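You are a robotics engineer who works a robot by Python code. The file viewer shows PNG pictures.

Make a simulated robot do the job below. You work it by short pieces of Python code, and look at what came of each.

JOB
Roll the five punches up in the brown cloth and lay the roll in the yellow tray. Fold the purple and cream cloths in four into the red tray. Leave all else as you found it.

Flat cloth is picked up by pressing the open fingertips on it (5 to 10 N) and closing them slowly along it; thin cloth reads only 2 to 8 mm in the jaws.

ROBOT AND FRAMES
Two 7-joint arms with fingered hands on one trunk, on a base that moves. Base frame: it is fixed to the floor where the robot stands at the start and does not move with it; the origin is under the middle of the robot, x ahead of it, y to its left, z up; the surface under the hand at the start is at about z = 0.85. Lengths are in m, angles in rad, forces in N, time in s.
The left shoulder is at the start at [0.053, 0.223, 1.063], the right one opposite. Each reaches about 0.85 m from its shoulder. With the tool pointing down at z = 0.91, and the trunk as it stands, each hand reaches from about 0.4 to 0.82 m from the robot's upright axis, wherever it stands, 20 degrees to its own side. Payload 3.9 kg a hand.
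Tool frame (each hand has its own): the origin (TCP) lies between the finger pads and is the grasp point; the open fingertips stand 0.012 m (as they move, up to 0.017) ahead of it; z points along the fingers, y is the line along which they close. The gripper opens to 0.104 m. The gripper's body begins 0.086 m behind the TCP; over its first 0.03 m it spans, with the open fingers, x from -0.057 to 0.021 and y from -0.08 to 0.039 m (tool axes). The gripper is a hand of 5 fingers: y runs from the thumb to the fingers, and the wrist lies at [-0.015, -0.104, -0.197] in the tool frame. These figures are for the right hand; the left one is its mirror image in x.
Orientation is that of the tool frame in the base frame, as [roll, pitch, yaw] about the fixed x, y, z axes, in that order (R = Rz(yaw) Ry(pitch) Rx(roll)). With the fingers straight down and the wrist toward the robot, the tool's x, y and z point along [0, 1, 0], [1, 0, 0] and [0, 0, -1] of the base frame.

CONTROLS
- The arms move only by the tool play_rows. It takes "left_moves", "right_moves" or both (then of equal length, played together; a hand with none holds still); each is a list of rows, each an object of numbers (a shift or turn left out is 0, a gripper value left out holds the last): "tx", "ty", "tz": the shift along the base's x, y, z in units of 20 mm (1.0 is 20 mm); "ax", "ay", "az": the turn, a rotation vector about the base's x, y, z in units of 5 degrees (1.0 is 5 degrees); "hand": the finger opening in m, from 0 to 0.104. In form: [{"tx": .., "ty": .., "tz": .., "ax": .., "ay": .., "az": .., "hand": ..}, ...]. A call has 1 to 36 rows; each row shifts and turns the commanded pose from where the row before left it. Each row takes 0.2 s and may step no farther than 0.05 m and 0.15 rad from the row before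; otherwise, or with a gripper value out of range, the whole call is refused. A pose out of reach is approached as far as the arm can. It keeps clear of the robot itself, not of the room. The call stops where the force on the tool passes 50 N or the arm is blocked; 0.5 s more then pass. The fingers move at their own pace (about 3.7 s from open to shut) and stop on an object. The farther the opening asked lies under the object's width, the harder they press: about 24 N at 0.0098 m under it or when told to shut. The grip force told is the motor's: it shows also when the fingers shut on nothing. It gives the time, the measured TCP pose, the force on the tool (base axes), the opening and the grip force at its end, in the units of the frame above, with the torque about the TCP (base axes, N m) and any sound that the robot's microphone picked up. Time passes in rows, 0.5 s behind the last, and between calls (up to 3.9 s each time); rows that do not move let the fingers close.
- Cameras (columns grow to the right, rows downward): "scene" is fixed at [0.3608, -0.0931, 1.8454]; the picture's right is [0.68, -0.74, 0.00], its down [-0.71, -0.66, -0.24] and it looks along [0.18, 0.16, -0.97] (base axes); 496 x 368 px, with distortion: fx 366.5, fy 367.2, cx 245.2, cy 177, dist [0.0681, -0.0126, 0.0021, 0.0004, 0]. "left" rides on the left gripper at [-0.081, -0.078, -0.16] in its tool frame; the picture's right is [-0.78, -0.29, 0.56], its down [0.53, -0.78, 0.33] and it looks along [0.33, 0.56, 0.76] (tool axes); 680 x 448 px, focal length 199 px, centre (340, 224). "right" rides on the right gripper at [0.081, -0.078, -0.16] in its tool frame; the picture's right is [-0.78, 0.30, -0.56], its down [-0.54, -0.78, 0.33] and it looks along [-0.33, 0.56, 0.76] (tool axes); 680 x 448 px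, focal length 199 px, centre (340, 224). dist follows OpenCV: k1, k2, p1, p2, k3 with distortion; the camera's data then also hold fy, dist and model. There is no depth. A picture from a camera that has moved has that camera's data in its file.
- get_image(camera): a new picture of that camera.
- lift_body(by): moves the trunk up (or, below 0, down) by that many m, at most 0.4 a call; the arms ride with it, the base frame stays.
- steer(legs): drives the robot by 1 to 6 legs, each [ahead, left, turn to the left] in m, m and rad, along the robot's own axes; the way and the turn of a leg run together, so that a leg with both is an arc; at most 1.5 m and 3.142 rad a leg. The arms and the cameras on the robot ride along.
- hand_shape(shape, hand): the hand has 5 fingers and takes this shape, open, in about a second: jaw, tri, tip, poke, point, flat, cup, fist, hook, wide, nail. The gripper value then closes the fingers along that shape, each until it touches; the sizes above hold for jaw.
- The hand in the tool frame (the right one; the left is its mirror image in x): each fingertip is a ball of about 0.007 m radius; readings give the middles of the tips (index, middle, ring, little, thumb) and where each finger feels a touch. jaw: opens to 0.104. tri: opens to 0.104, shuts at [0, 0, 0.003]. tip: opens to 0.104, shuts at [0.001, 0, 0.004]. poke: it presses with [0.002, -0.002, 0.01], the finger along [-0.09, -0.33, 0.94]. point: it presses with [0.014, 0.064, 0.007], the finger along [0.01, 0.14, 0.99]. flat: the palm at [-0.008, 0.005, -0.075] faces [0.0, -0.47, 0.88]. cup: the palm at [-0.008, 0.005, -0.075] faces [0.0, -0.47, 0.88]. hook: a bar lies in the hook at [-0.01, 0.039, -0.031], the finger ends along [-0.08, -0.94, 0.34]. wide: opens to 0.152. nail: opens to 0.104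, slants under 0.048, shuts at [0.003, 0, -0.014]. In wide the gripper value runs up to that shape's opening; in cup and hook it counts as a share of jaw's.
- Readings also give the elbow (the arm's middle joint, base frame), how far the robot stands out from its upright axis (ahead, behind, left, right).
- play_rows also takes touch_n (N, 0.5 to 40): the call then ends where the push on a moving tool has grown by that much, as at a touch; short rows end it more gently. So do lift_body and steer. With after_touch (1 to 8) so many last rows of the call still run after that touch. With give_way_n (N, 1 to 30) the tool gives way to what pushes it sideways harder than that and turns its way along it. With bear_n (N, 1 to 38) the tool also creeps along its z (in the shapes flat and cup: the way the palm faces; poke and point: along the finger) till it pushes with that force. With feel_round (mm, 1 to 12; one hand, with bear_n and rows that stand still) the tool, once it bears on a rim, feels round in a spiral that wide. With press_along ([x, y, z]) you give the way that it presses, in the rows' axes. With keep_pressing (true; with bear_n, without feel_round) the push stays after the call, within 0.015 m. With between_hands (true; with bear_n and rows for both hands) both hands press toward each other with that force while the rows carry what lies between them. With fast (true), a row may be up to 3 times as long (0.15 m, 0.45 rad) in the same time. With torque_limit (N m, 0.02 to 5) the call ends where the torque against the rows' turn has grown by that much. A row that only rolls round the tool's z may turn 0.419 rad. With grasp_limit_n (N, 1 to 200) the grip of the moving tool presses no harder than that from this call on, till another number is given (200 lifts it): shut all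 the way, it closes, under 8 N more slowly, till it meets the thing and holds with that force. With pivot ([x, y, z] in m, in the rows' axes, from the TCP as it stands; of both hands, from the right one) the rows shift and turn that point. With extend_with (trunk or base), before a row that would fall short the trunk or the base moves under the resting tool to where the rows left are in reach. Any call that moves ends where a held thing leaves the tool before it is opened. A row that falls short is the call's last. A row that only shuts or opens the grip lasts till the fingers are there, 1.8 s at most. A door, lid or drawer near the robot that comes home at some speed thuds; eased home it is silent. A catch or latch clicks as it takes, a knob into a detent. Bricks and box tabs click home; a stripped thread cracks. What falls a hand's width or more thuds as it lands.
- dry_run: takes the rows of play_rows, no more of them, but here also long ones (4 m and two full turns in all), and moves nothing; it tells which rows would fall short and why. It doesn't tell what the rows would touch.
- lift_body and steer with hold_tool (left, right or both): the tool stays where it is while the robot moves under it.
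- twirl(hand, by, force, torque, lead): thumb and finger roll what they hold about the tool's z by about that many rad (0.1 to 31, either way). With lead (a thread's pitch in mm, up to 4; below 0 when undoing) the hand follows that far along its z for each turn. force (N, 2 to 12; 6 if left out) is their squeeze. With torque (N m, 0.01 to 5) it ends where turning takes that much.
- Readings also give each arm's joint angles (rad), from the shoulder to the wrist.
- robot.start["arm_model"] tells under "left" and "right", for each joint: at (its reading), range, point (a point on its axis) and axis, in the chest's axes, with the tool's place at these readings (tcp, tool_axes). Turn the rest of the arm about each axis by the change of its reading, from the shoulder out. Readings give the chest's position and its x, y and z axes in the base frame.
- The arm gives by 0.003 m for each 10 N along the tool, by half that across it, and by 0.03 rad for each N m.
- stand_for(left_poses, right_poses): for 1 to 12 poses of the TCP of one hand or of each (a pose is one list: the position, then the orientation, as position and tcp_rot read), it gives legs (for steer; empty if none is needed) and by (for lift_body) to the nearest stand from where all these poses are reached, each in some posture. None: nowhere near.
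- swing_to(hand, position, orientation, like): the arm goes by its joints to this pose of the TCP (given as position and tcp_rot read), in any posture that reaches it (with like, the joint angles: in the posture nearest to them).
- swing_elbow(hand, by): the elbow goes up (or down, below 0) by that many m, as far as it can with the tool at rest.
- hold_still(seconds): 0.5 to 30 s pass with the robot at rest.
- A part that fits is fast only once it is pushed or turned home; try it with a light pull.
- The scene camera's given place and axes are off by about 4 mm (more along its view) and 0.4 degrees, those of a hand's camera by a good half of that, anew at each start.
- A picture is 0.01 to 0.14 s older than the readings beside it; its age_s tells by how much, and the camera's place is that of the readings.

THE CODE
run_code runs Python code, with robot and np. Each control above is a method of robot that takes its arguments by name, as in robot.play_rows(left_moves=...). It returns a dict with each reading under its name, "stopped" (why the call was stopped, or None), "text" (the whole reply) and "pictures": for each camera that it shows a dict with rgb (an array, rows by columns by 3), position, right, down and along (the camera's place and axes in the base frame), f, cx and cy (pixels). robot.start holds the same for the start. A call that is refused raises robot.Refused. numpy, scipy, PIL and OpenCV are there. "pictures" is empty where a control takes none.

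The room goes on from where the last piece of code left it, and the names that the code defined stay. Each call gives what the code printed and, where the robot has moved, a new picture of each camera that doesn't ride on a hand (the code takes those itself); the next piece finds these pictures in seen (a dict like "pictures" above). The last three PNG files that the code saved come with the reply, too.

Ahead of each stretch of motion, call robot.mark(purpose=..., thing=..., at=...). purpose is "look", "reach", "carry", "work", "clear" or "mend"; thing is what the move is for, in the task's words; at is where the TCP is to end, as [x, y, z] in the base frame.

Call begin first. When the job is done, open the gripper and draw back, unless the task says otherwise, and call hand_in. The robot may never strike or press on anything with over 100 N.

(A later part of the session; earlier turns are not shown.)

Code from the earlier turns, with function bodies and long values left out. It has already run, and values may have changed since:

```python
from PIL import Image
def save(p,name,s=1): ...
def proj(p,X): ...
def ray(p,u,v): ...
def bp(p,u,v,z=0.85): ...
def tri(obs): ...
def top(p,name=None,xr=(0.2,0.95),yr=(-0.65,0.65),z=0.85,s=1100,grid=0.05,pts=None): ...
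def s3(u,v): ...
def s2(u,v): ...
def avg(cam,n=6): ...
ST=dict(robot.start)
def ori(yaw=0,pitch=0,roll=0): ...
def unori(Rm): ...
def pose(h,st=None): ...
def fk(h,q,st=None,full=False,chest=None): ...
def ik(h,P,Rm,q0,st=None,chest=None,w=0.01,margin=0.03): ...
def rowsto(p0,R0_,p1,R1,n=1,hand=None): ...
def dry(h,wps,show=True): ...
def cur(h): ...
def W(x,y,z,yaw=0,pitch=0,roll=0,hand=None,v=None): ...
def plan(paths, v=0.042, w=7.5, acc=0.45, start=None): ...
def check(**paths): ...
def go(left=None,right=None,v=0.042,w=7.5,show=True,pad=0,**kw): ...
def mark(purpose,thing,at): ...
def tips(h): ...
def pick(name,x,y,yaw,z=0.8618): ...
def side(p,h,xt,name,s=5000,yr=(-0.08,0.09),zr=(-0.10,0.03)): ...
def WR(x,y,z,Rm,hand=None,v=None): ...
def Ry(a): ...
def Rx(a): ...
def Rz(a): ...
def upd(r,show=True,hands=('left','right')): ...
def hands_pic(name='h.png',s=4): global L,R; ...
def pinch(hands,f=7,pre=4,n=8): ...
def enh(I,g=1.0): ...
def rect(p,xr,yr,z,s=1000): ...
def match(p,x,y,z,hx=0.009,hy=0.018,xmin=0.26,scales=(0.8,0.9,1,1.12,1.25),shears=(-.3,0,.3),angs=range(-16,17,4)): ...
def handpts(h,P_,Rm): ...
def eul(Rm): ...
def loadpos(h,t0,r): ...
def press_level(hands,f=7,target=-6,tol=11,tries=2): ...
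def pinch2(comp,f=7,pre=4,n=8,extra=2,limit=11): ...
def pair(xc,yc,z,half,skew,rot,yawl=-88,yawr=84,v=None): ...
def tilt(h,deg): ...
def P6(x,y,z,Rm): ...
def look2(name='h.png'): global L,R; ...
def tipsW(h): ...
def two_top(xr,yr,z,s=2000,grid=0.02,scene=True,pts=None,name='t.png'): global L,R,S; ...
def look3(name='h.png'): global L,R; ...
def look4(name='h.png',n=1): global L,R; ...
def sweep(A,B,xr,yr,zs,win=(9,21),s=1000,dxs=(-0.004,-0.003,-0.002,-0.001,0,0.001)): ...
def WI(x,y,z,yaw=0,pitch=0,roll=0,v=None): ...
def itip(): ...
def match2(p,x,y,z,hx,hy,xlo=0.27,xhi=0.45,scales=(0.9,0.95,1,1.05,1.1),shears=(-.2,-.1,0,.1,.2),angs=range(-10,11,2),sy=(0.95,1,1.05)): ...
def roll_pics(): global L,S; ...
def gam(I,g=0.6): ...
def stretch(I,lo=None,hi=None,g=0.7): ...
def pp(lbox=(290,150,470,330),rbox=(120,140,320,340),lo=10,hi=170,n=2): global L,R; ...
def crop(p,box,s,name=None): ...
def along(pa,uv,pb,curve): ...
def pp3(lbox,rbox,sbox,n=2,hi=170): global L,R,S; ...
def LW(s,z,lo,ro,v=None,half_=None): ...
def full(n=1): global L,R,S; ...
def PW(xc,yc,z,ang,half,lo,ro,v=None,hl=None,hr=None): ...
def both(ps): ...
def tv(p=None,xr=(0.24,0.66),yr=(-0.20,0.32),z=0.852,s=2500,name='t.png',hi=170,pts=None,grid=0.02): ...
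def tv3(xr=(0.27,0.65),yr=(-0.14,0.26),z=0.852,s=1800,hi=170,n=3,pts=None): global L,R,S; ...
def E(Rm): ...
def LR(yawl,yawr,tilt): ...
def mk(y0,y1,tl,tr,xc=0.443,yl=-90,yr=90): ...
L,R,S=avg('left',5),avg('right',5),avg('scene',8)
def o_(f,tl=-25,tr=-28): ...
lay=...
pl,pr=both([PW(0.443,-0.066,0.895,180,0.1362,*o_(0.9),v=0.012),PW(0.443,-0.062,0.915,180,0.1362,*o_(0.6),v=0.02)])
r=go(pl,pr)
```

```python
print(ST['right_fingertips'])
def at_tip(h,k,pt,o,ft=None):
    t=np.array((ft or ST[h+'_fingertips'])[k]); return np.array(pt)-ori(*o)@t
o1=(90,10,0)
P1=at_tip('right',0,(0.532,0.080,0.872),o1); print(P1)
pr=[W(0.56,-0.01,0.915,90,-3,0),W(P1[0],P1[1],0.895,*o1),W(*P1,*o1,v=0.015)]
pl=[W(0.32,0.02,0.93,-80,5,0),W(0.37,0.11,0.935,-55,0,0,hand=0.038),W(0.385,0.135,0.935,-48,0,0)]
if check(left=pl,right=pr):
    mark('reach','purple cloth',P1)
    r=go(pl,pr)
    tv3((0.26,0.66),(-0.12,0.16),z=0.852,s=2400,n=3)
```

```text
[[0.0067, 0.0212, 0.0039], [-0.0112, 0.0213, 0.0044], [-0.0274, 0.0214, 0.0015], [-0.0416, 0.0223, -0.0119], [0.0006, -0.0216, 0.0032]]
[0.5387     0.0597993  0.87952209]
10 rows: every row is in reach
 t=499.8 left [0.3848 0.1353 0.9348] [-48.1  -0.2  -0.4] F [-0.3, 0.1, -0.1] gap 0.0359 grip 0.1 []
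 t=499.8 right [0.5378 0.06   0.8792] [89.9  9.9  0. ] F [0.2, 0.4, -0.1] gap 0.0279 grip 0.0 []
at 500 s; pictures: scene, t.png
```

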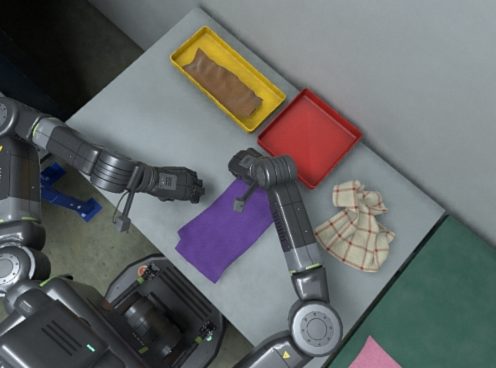

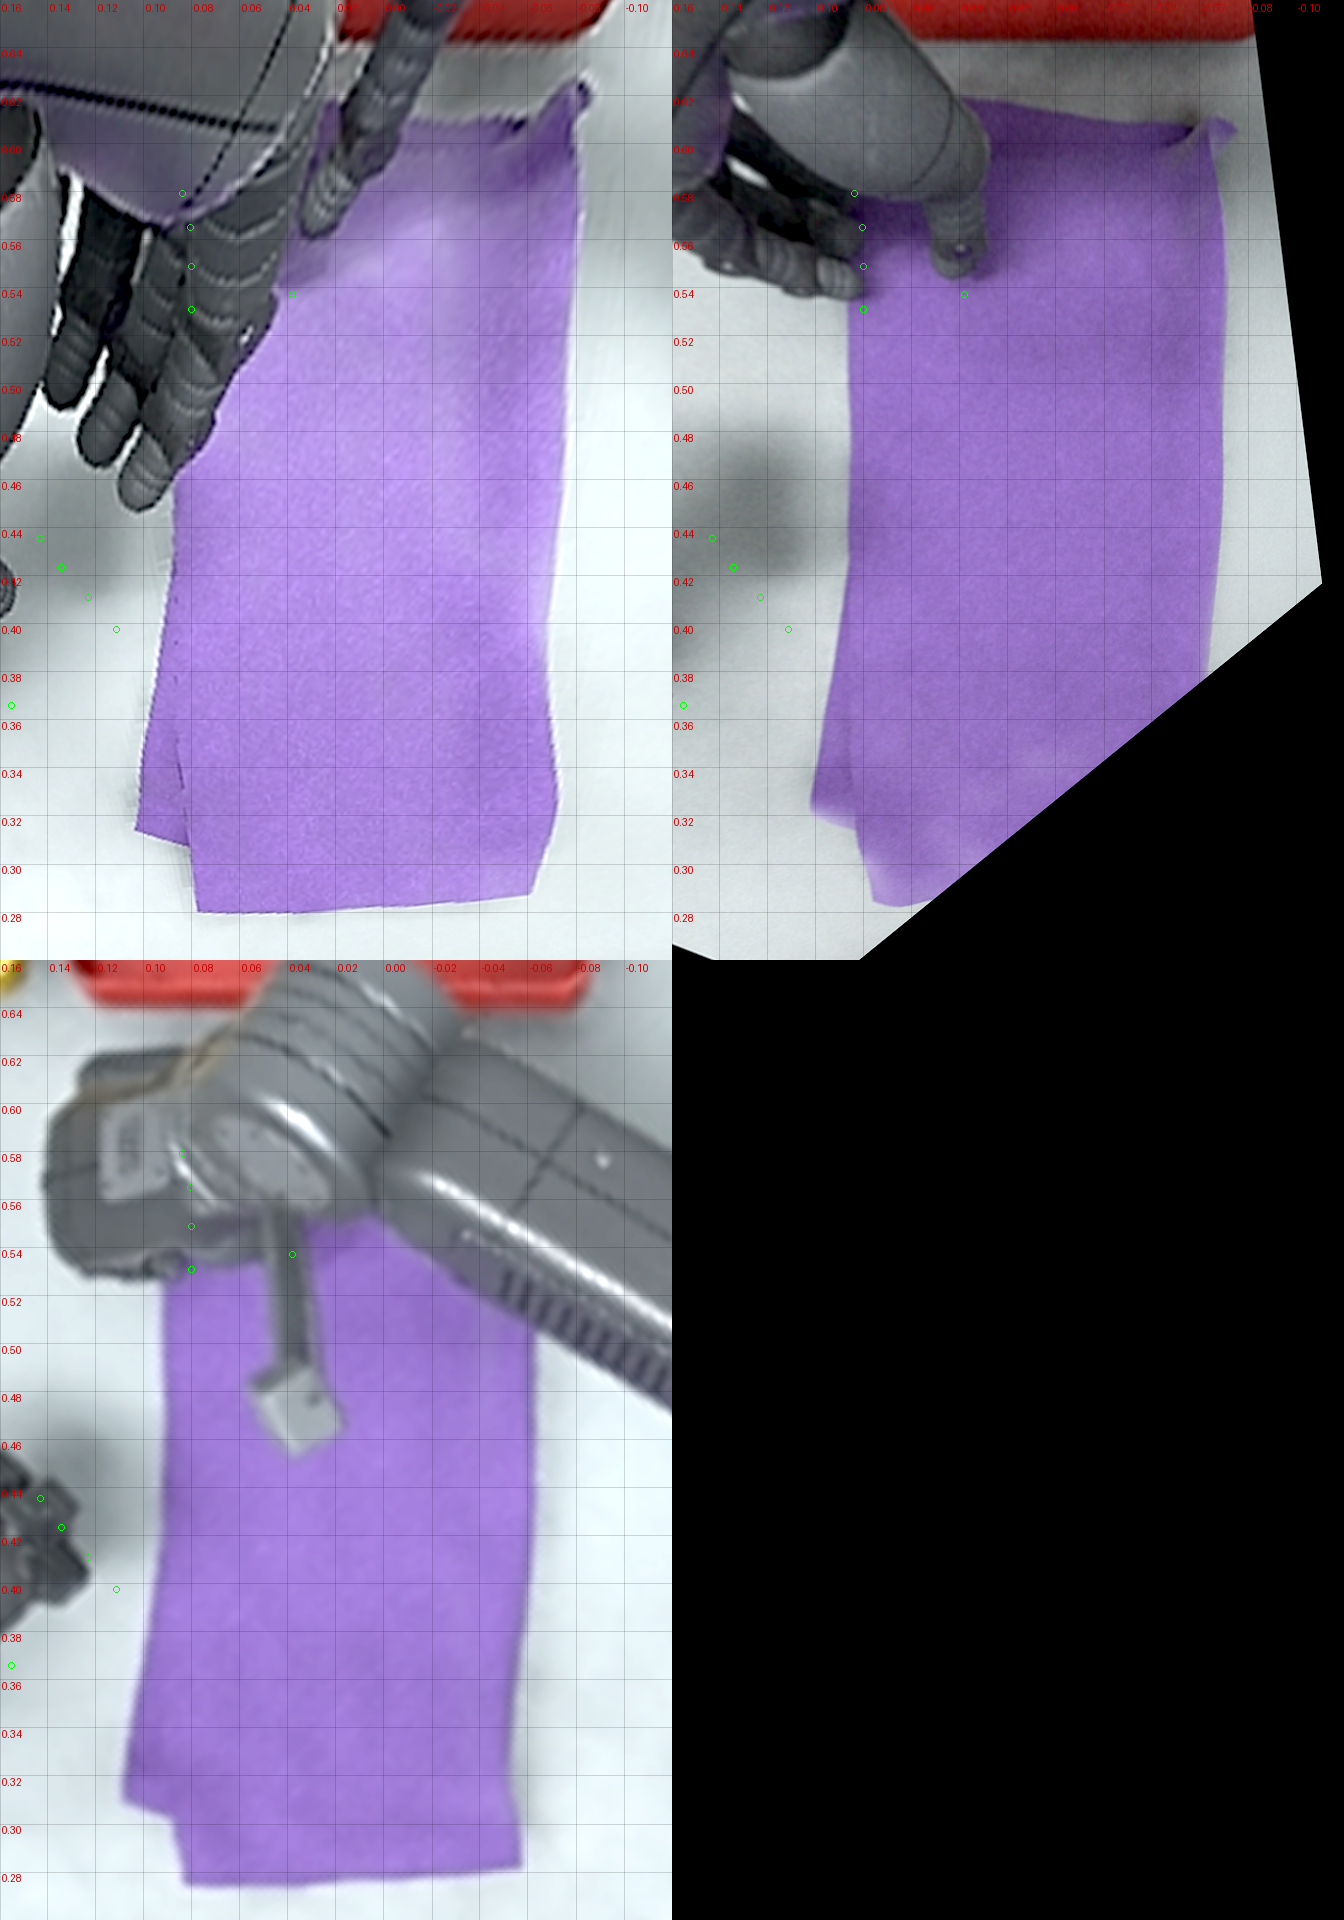

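```python
P2=at_tip('right',0,(0.532,0.0795,0.8608),o1)
mark('work','purple cloth',[0.57,0.048,0.867])
r=go(None,[W(*P2,*o1,v=0.008)],show=False)
if not r['stopped']:
    P3=at_tip('right',0,(0.566,0.0685,0.8608),(82,10,0)); d=(P3-P2)/0.02/6
    rows=[{}]*4+[dict(tx=float(d[0]),ty=float(d[1]),az=-8/5/6) for i in range(6)]
    r=robot.play_rows(right_moves=rows,bear_n=3,press_along=[0,0,-1]); upd(r,hands=['right'])
    tv3((0.26,0.66),(-0.12,0.16),z=0.852,s=2400,n=3)
```

```text
t=503.2 right [0.5702 0.0476 0.8664] [82.2 10.   0.2] F [-0.3, 0.6, 4.3] gap 0.0294 grip 0.1 []
at 503 s; pictures: scene, t.png
```

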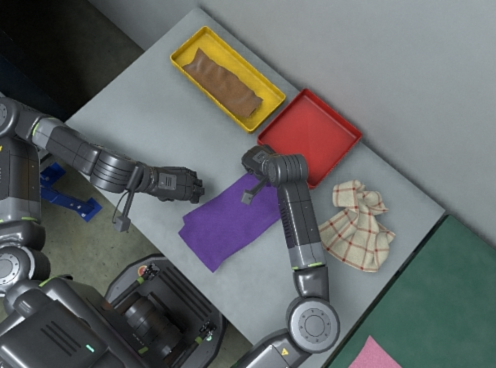

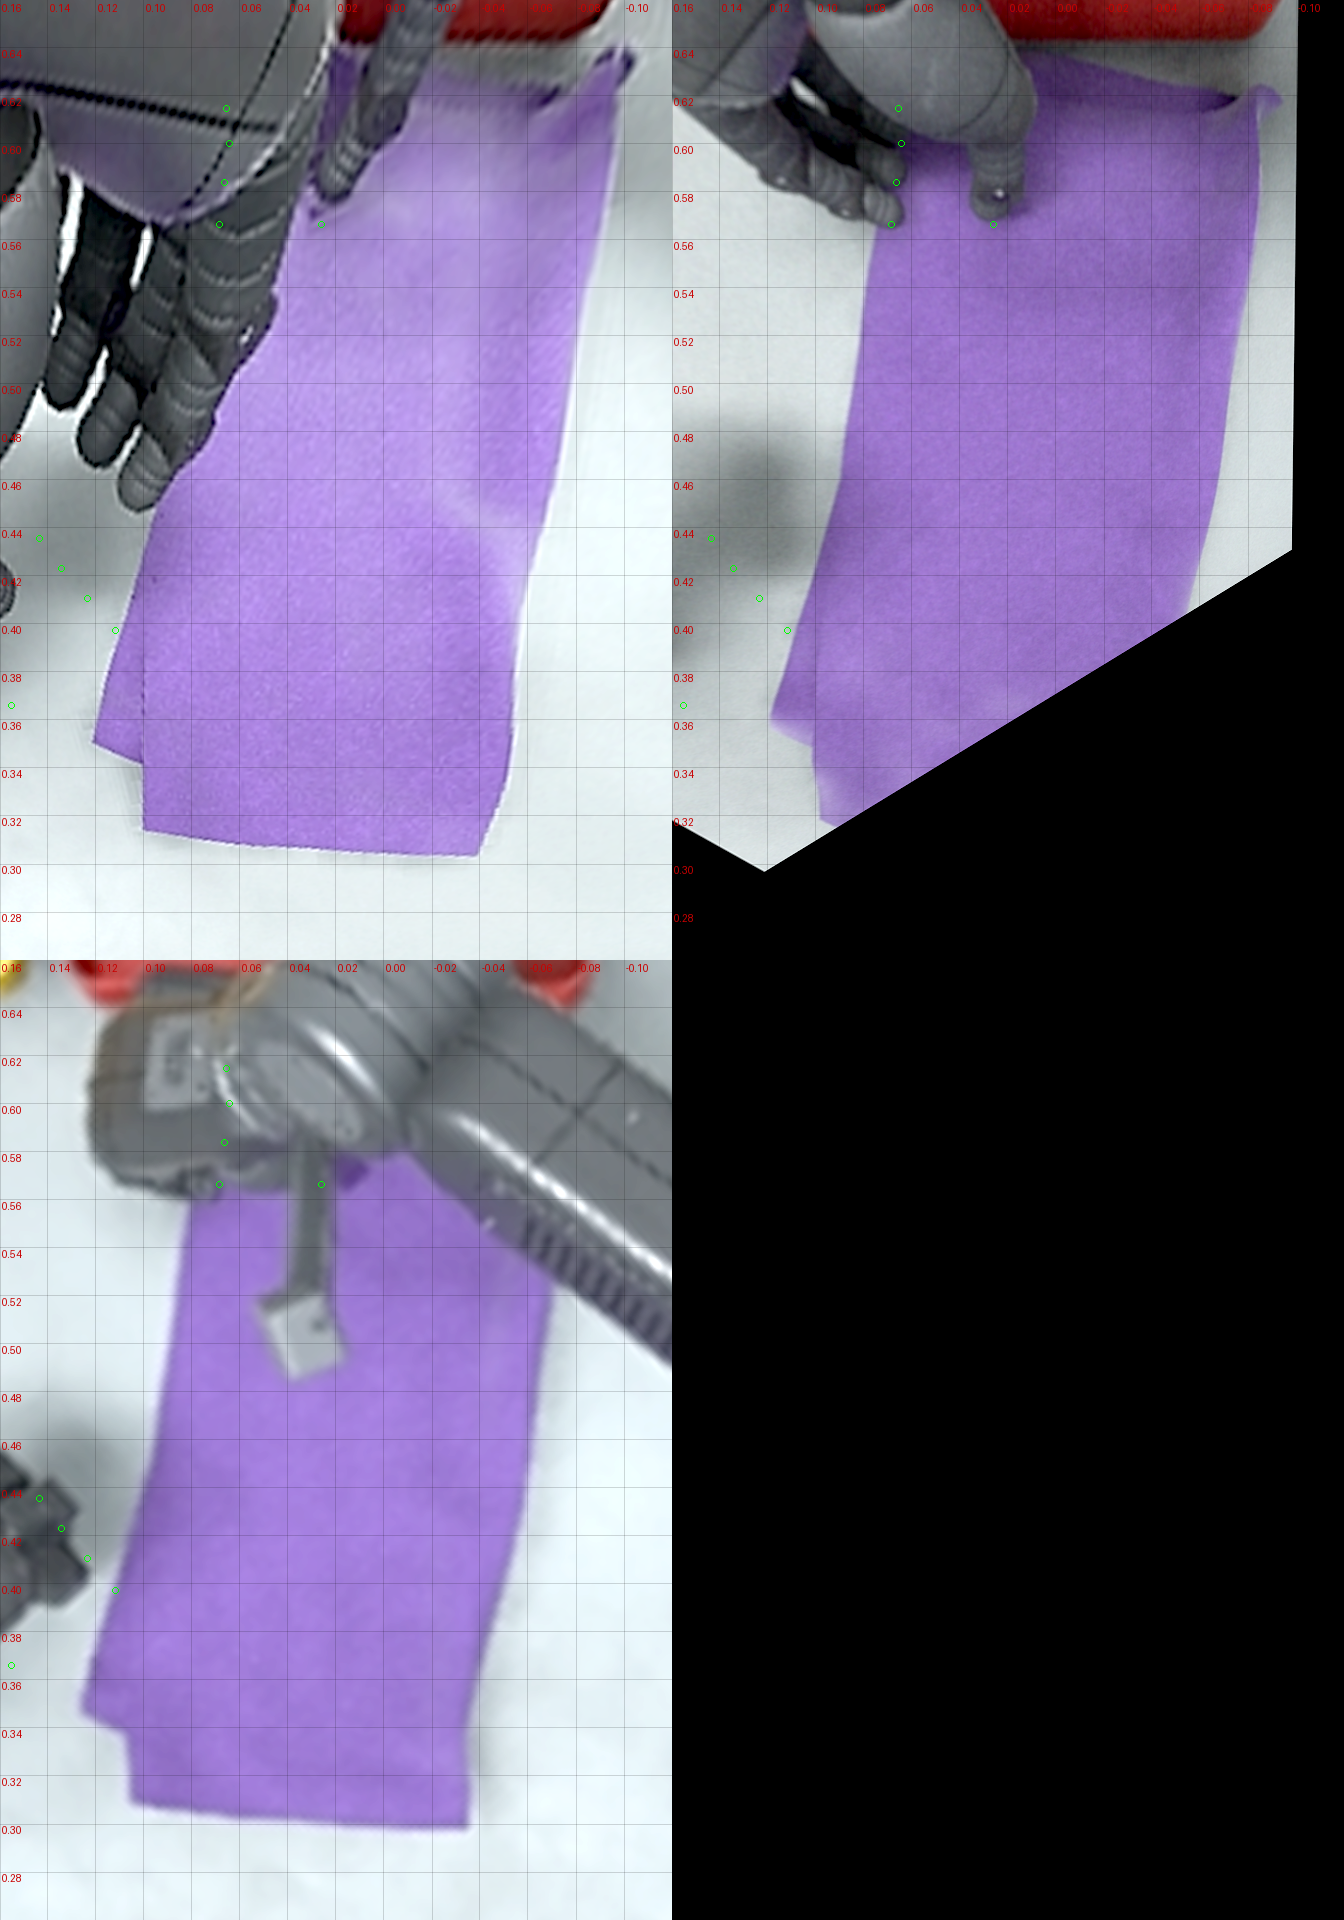

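```python
print(ST['left_fingertips'])
o2=(-100,10,0)
Q1=at_tip('left',0,(0.360,0.1115,0.870),o2); print(Q1)
pl=[W(0.372,0.136,0.905,-85,6,0),W(*Q1,*o2,v=0.015)]
if check(left=pl):
    mark('reach','purple cloth',Q1)
    r=go(pl,None)
    tv3((0.26,0.66),(-0.12,0.18),z=0.852,s=2400,n=3)
print(ST['right_wrist_force'])
```

```text
[[-0.0062, 0.0262, 0.0047], [0.0114, 0.0263, 0.0036], [0.0281, 0.0267, 0.0018], [0.0432, 0.0282, -0.0128], [-0.0007, -0.0272, 0.0019]]
[0.37044455 0.13502961 0.87917818]
9 rows: every row is in reach
 t=505.5 left [0.3709 0.1342 0.8796] [-99.9  10.    0.5] F [-0.3, -0.1, 0.2] gap 0.0359 grip 0.0 []
[-0.4, 0.5, 4.3]
at 506 s; pictures: scene, t.png
```

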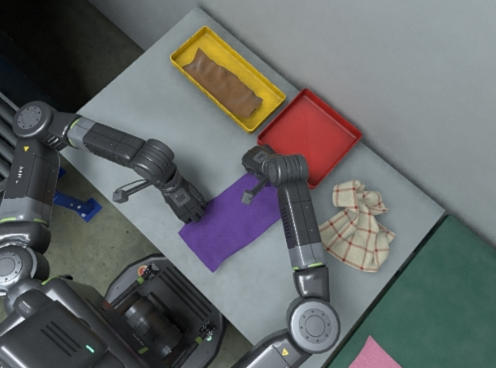

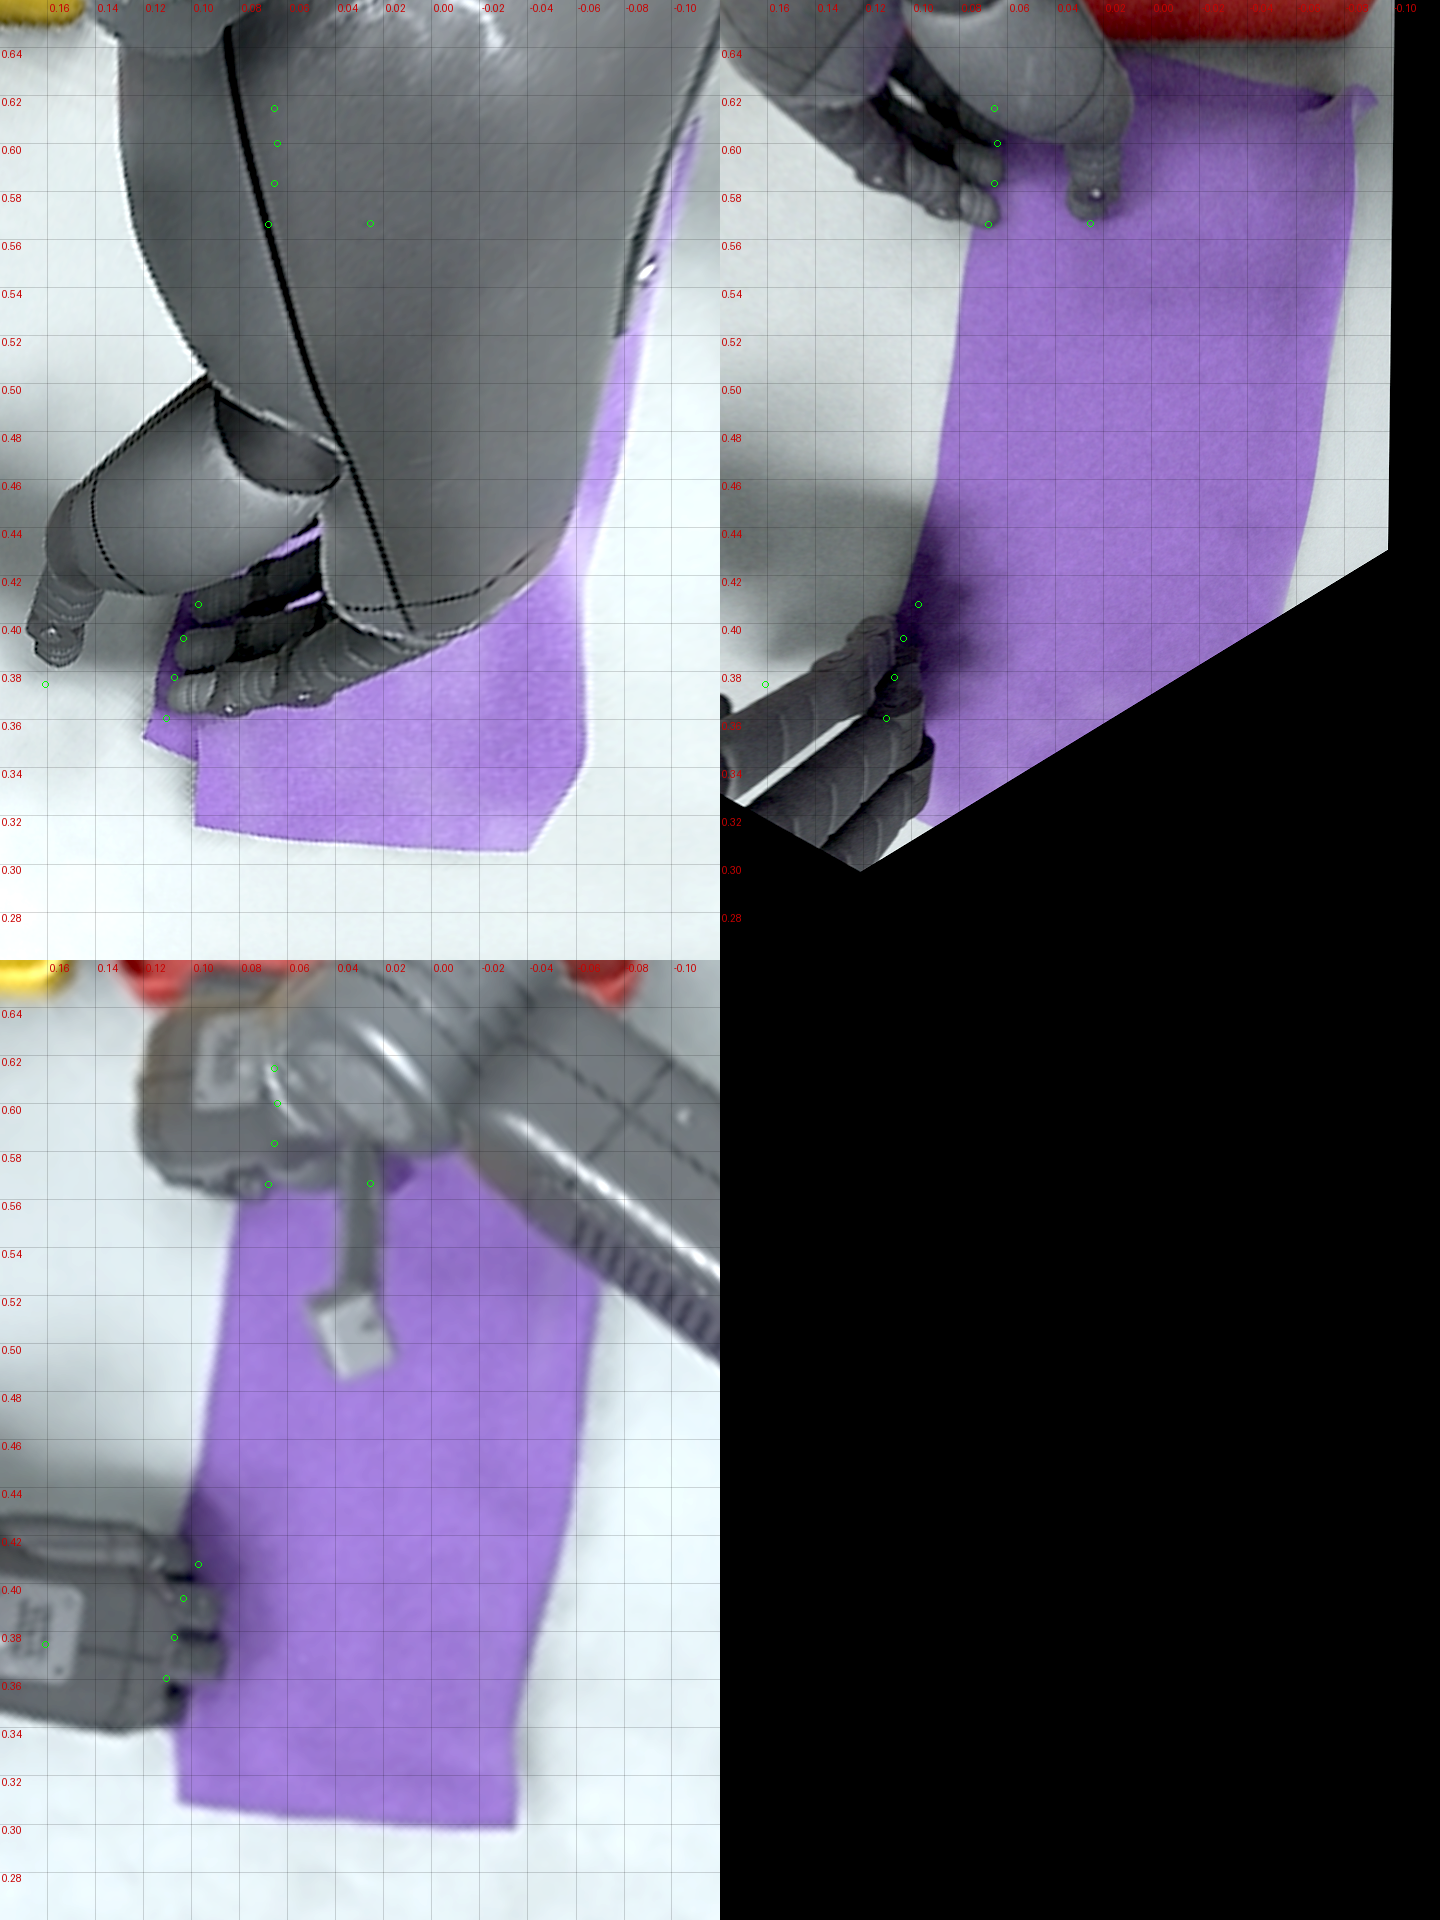

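```python
Q2=at_tip('left',0,(0.360,0.1110,0.8608),o2)
Q3=at_tip('left',0,(0.323,0.1085,0.8608),(-95,10,0))
mark('work','purple cloth',Q3)
r=go([W(*Q2,*o2,v=0.008)],None,show=False)
if not r['stopped']:
    d=(Q3-Q2)/0.02/7
    rows=[{}]*4+[dict(tx=float(d[0]),ty=float(d[1]),az=5/5/7) for i in range(7)]
    r=robot.play_rows(left_moves=rows,bear_n=3,press_along=[0,0,-1]); upd(r)
    tv3((0.26,0.66),(-0.12,0.18),z=0.852,s=2400,n=3)
```

```text
t=509.0 left [0.3309 0.1337 0.8668] [-95.1   9.7  -0.2] F [0.8, 0.2, 2.2] gap 0.0384 grip 0.0 []
 t=509.0 right [0.5704 0.0474 0.8662] [82.2 10.1  0.2] F [-0.2, -0.1, 3.0] gap 0.0298 grip 0.1 []
at 509 s; pictures: scene, t.png
```

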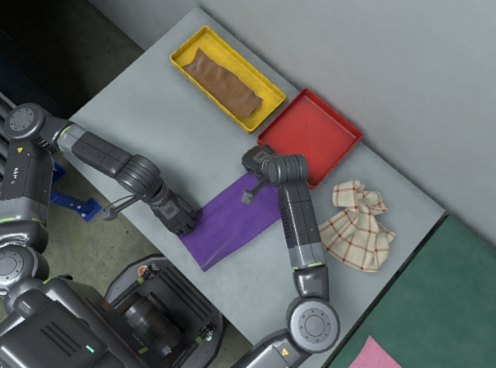

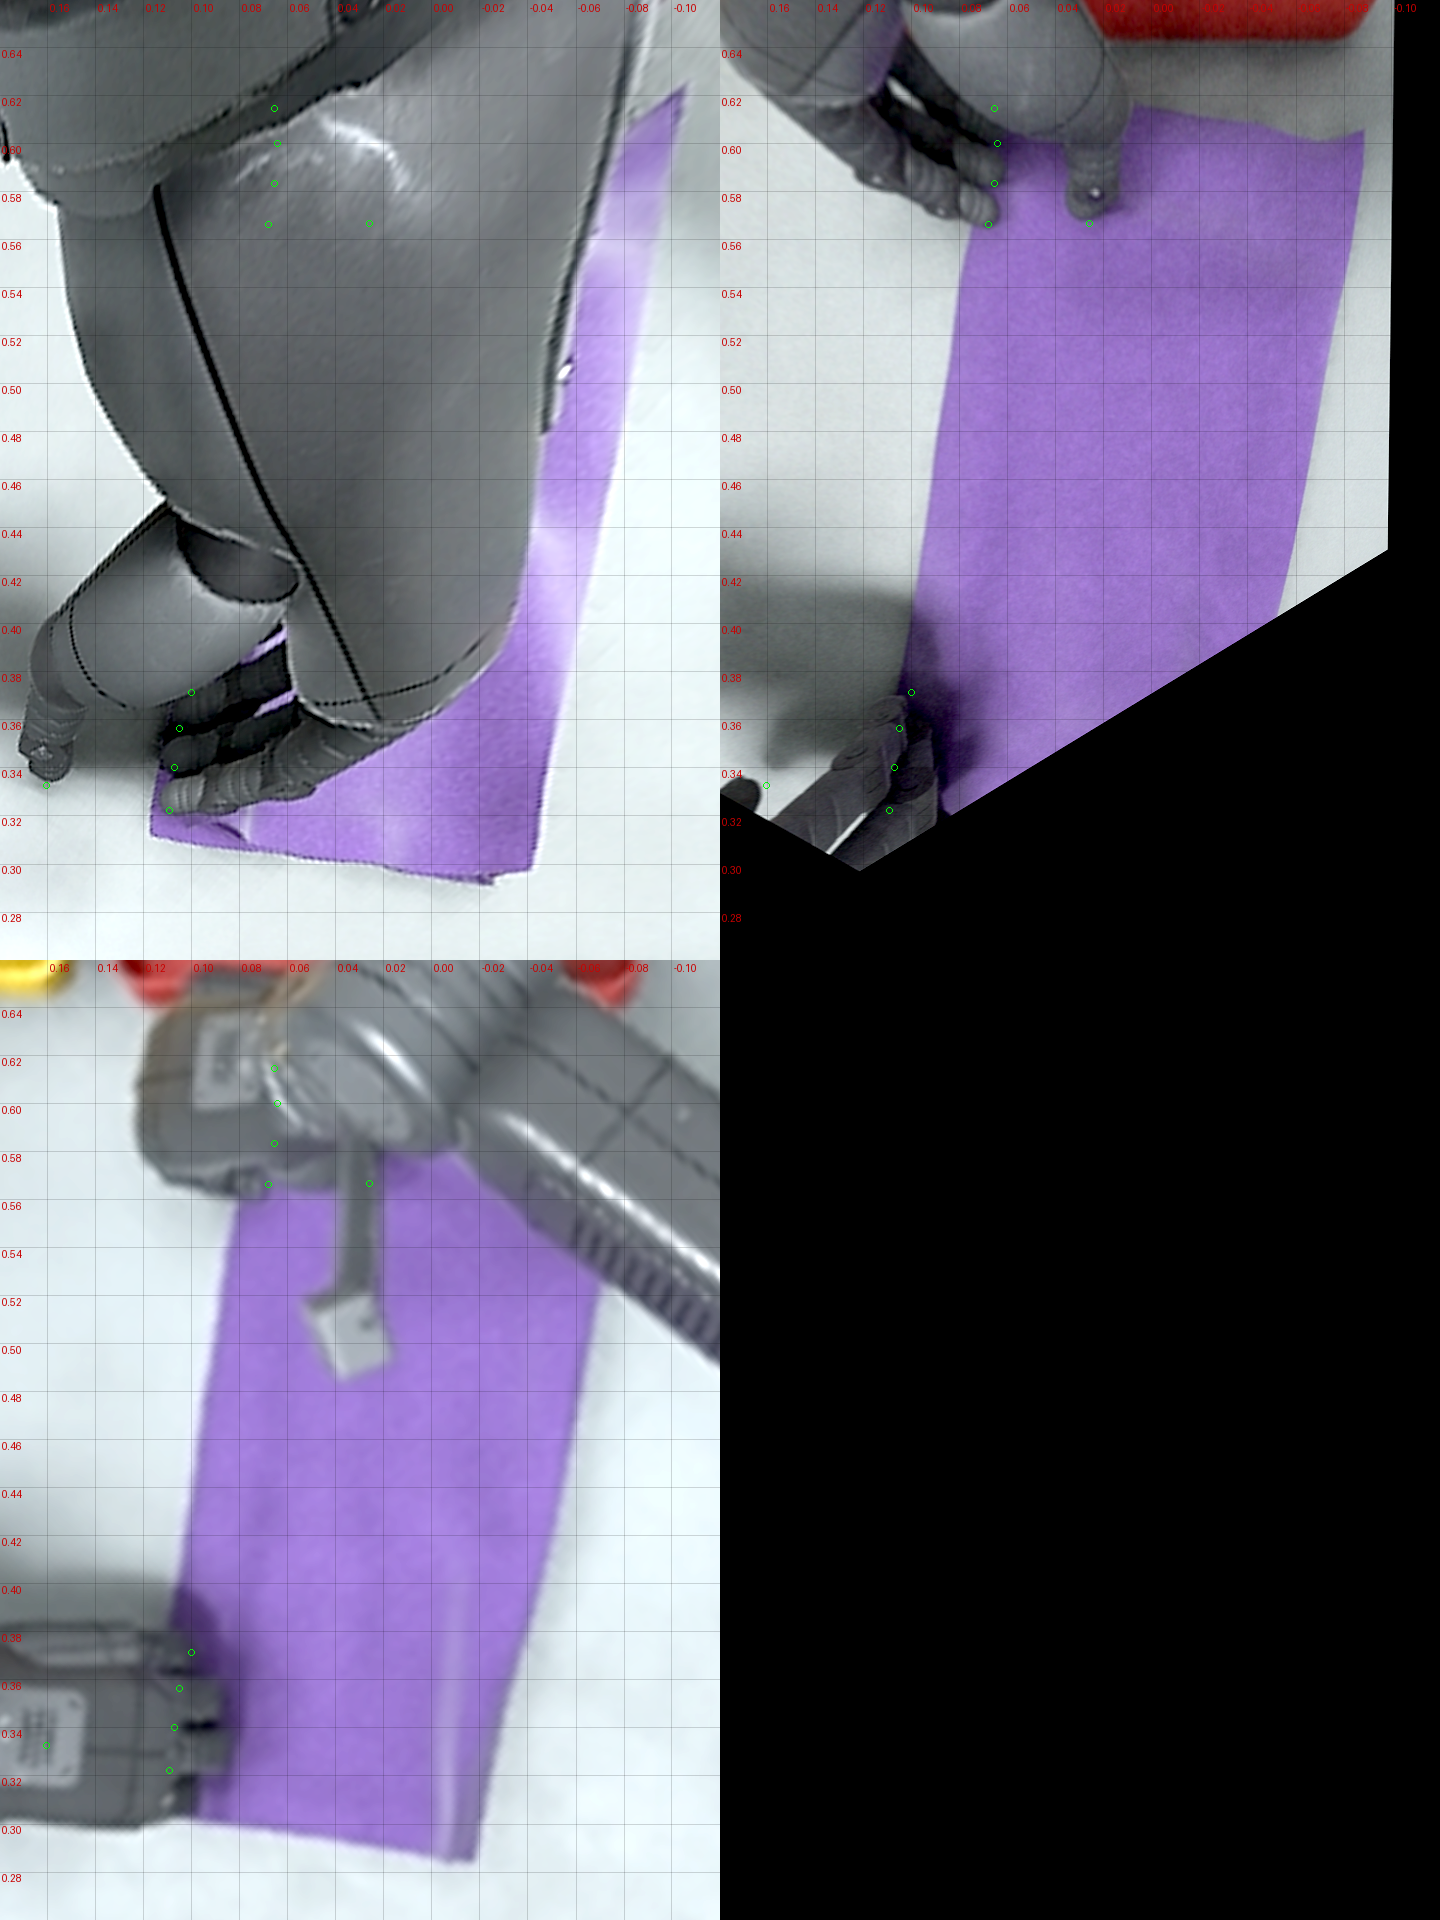

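```python
pl=[W(0.331,0.136,0.885,-95,9,0,v=0.012),W(0.40,0.125,0.91,-52,2,0,hand=0.04),W(0.464,0.080,0.90,-10,-0.6,0)]
pr=[W(0.570,0.047,0.888,82,9,0),W(0.52,-0.06,0.92,45,2,0,hand=0.04),W(0.452,-0.115,0.915,3,-0.6,0)]
if check(left=pl,right=pr):
    mark('reach','purple cloth',[0.464,0.080,0.90])
    r=go(pl,pr)
    tv3((0.26,0.66),(-0.12,0.16),z=0.853,s=2400,n=3)
```

```text
15 rows: every row is in reach
 t=513.5 left [0.4643 0.0804 0.8991] [-10.  -0.   0.] F [-0.1, 0.0, -0.1] gap 0.0393 grip 0.0 []
 t=513.5 right [ 0.4521 -0.115   0.9133] [ 2.9 -0.5 -0.3] F [0.0, 0.5, 0.1] gap 0.0405 grip 0.0 []
at 513 s; pictures: scene, t.png
```

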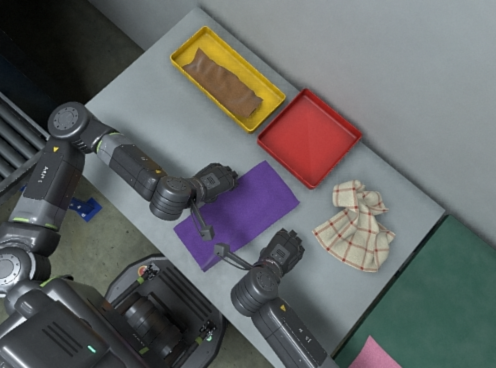

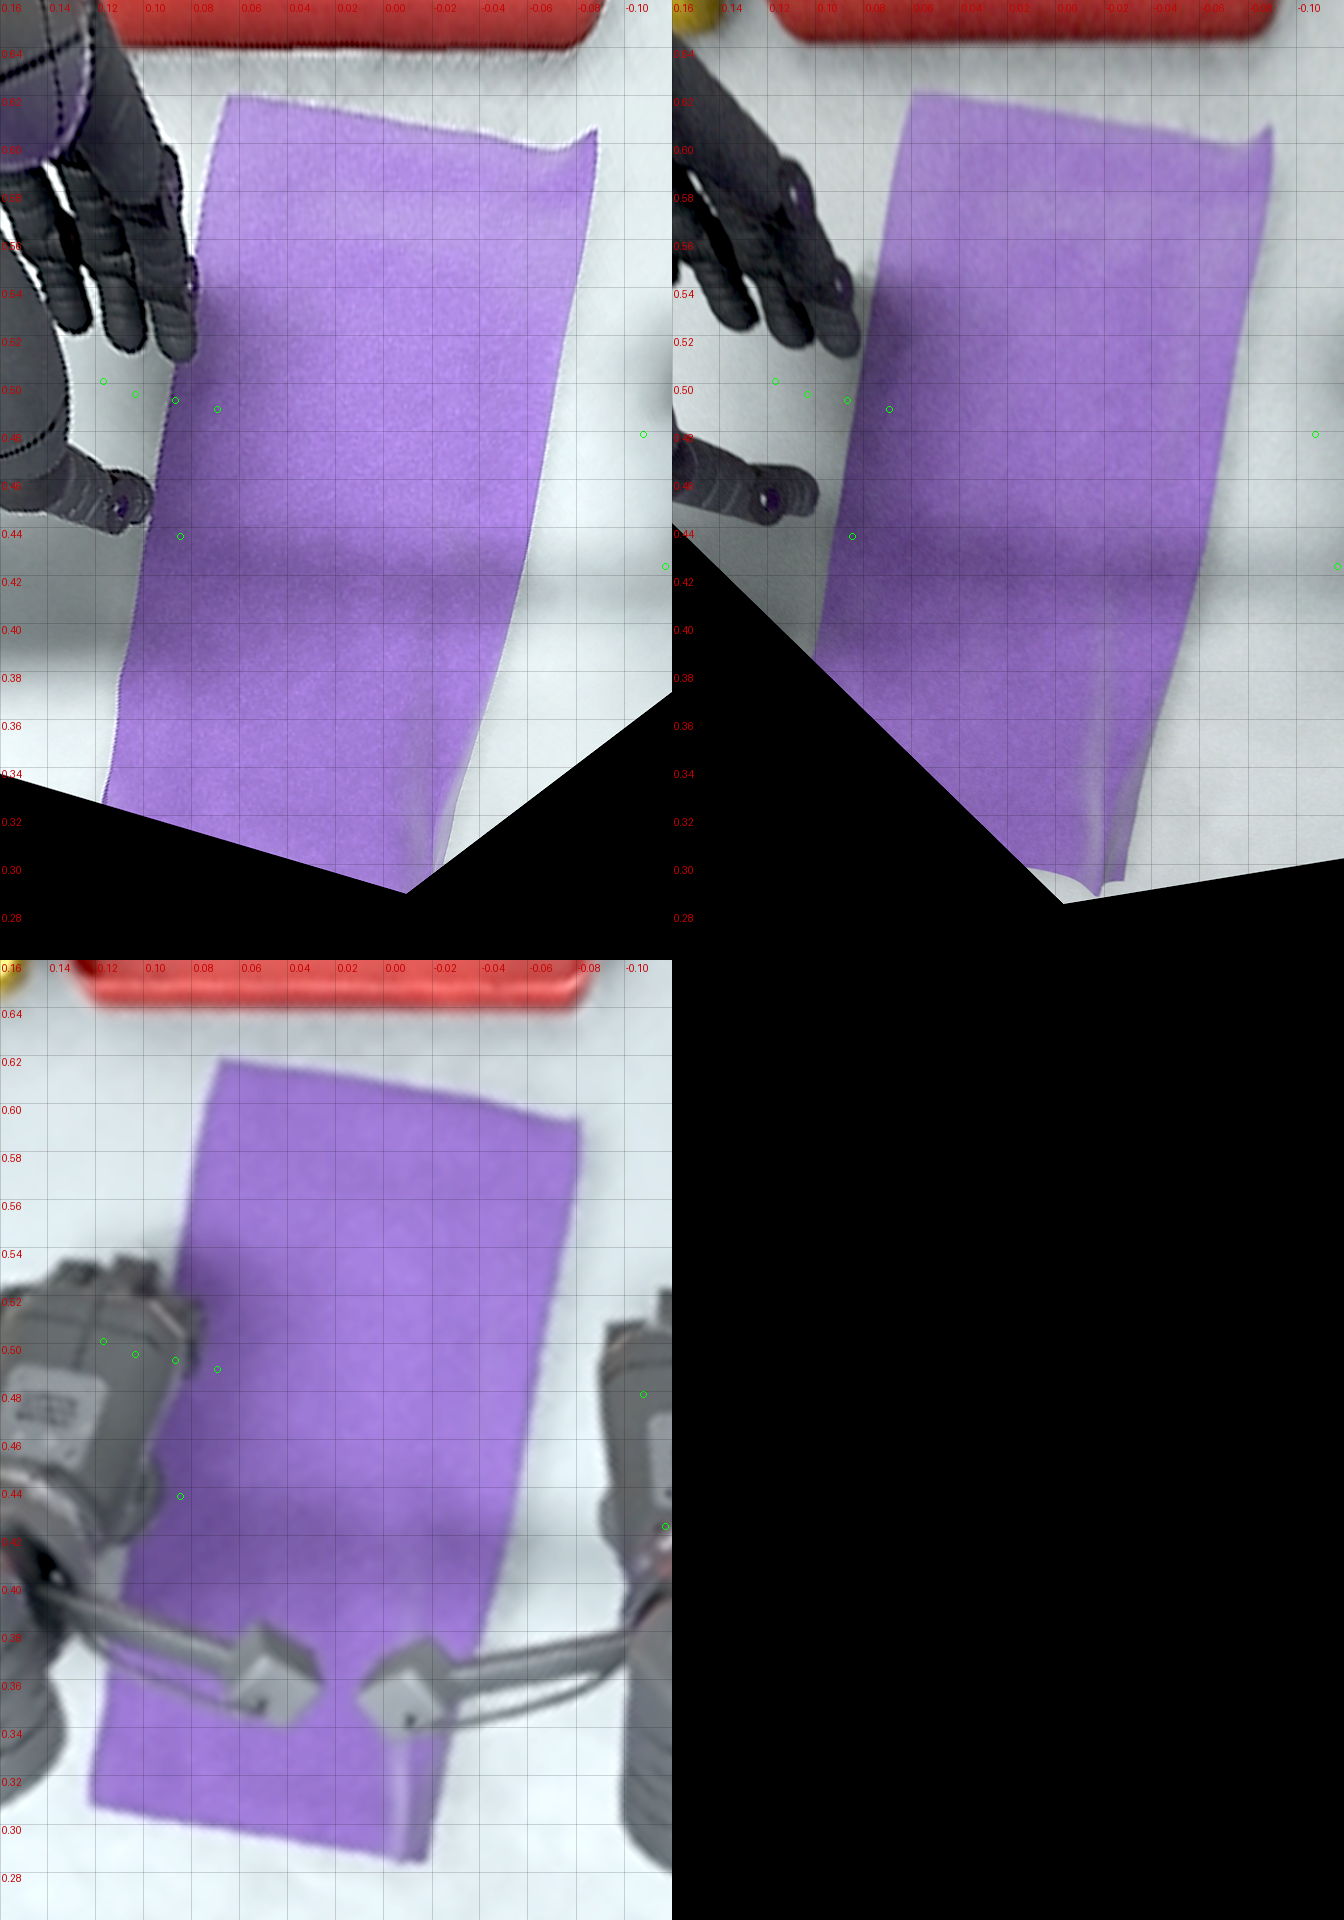

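```python
mark('reach','purple cloth',[0.4637,0.0745,0.864])
r=go([W(0.4637,0.0755,0.878,-10,-0.6,0),W(0.4637,0.0745,0.8662,-10,-0.6,0,v=0.01)],[W(0.452,-0.122,0.915,3,-0.6,0)])
if not r['stopped']:
    r=pinch2({'left':(0,0)})
    tv3((0.26,0.66),(-0.12,0.16),z=0.853,s=2400,n=3)
    pp=[Image.fromarray(L['rgb']).crop((280,180,480,330)),Image.fromarray(R['rgb']).crop((0,0,240,180))]
    I=Image.new('RGB',(1600,600)); I.paste(stretch(pp[0].resize((800,600),Image.BICUBIC),10,170),(0,0)); I.paste(stretch(pp[1].resize((800,600),Image.BICUBIC),10,170),(800,0)); I.save('a.png')
```

```text
Traceback (most recent call last):
  File "code160", line 2, in <module>
    r=go([W(0.4637,0.0755,0.878,-10,-0.6,0),W(0.4637,0.0745,0.8662,-10,-0.6,0,v=0.01)],[W(0.452,-0.122,0.915,3,-0.6,0)])
  File "code5", line 67, in go
    R_=plan(paths,v,w)
  File "code5", line 23, in plan
    vs=[min([paths[h][i]['v'] or v for h in hs]) for i in range(n)]
             ~~~~~~~~^^^
IndexError: list index out of range
at 513 s; pictures: none, as the robot has not moved
```

```python
r=go([W(0.4637,0.0755,0.878,-10,-0.6,0),W(0.4637,0.0745,0.8662,-10,-0.6,0,v=0.01)],[W(0.452,-0.120,0.915,3,-0.6,0),W(0.452,-0.122,0.915,3,-0.6,0)])
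if not r['stopped']:
    r=pinch2({'left':(0,0)})
    tv3((0.26,0.66),(-0.12,0.16),z=0.853,s=2400,n=3)
    pp=[Image.fromarray(L['rgb']).crop((280,180,480,330)),Image.fromarray(R['rgb']).crop((0,0,240,180))]
    I=Image.new('RGB',(1600,600)); I.paste(stretch(pp[0].resize((800,600),Image.BICUBIC),10,170),(0,0)); I.paste(stretch(pp[1].resize((800,600),Image.BICUBIC),10,170),(800,0)); I.save('a.png')
```

```text
t=514.7 left [0.4632 0.0742 0.866 ] [-10.   -0.7   0.1] F [-0.1, 0.2, 0.0] gap 0.0393 grip 0.0 []
 t=514.7 right [ 0.4517 -0.1221  0.9152] [ 3.  -0.8  0.1] F [0.0, 0.4, -0.3] gap 0.0405 grip 0.1 []
 t=519.5 left [0.4641 0.0734 0.8635] [-10.   -0.7   0. ] F [-1.2, 0.2, 6.4] gap 0.0 grip 10.9 []
left [[-0.0057, 0.0, 0.0025], [0.0115, 0.0038, 0.0045], [0.0283, 0.0, 0.0009], [0.0428, 0.0016, -0.0128], [0.0013, -0.0155, 0.0044]]
at 520 s; pictures: scene, t.png, a.png
```

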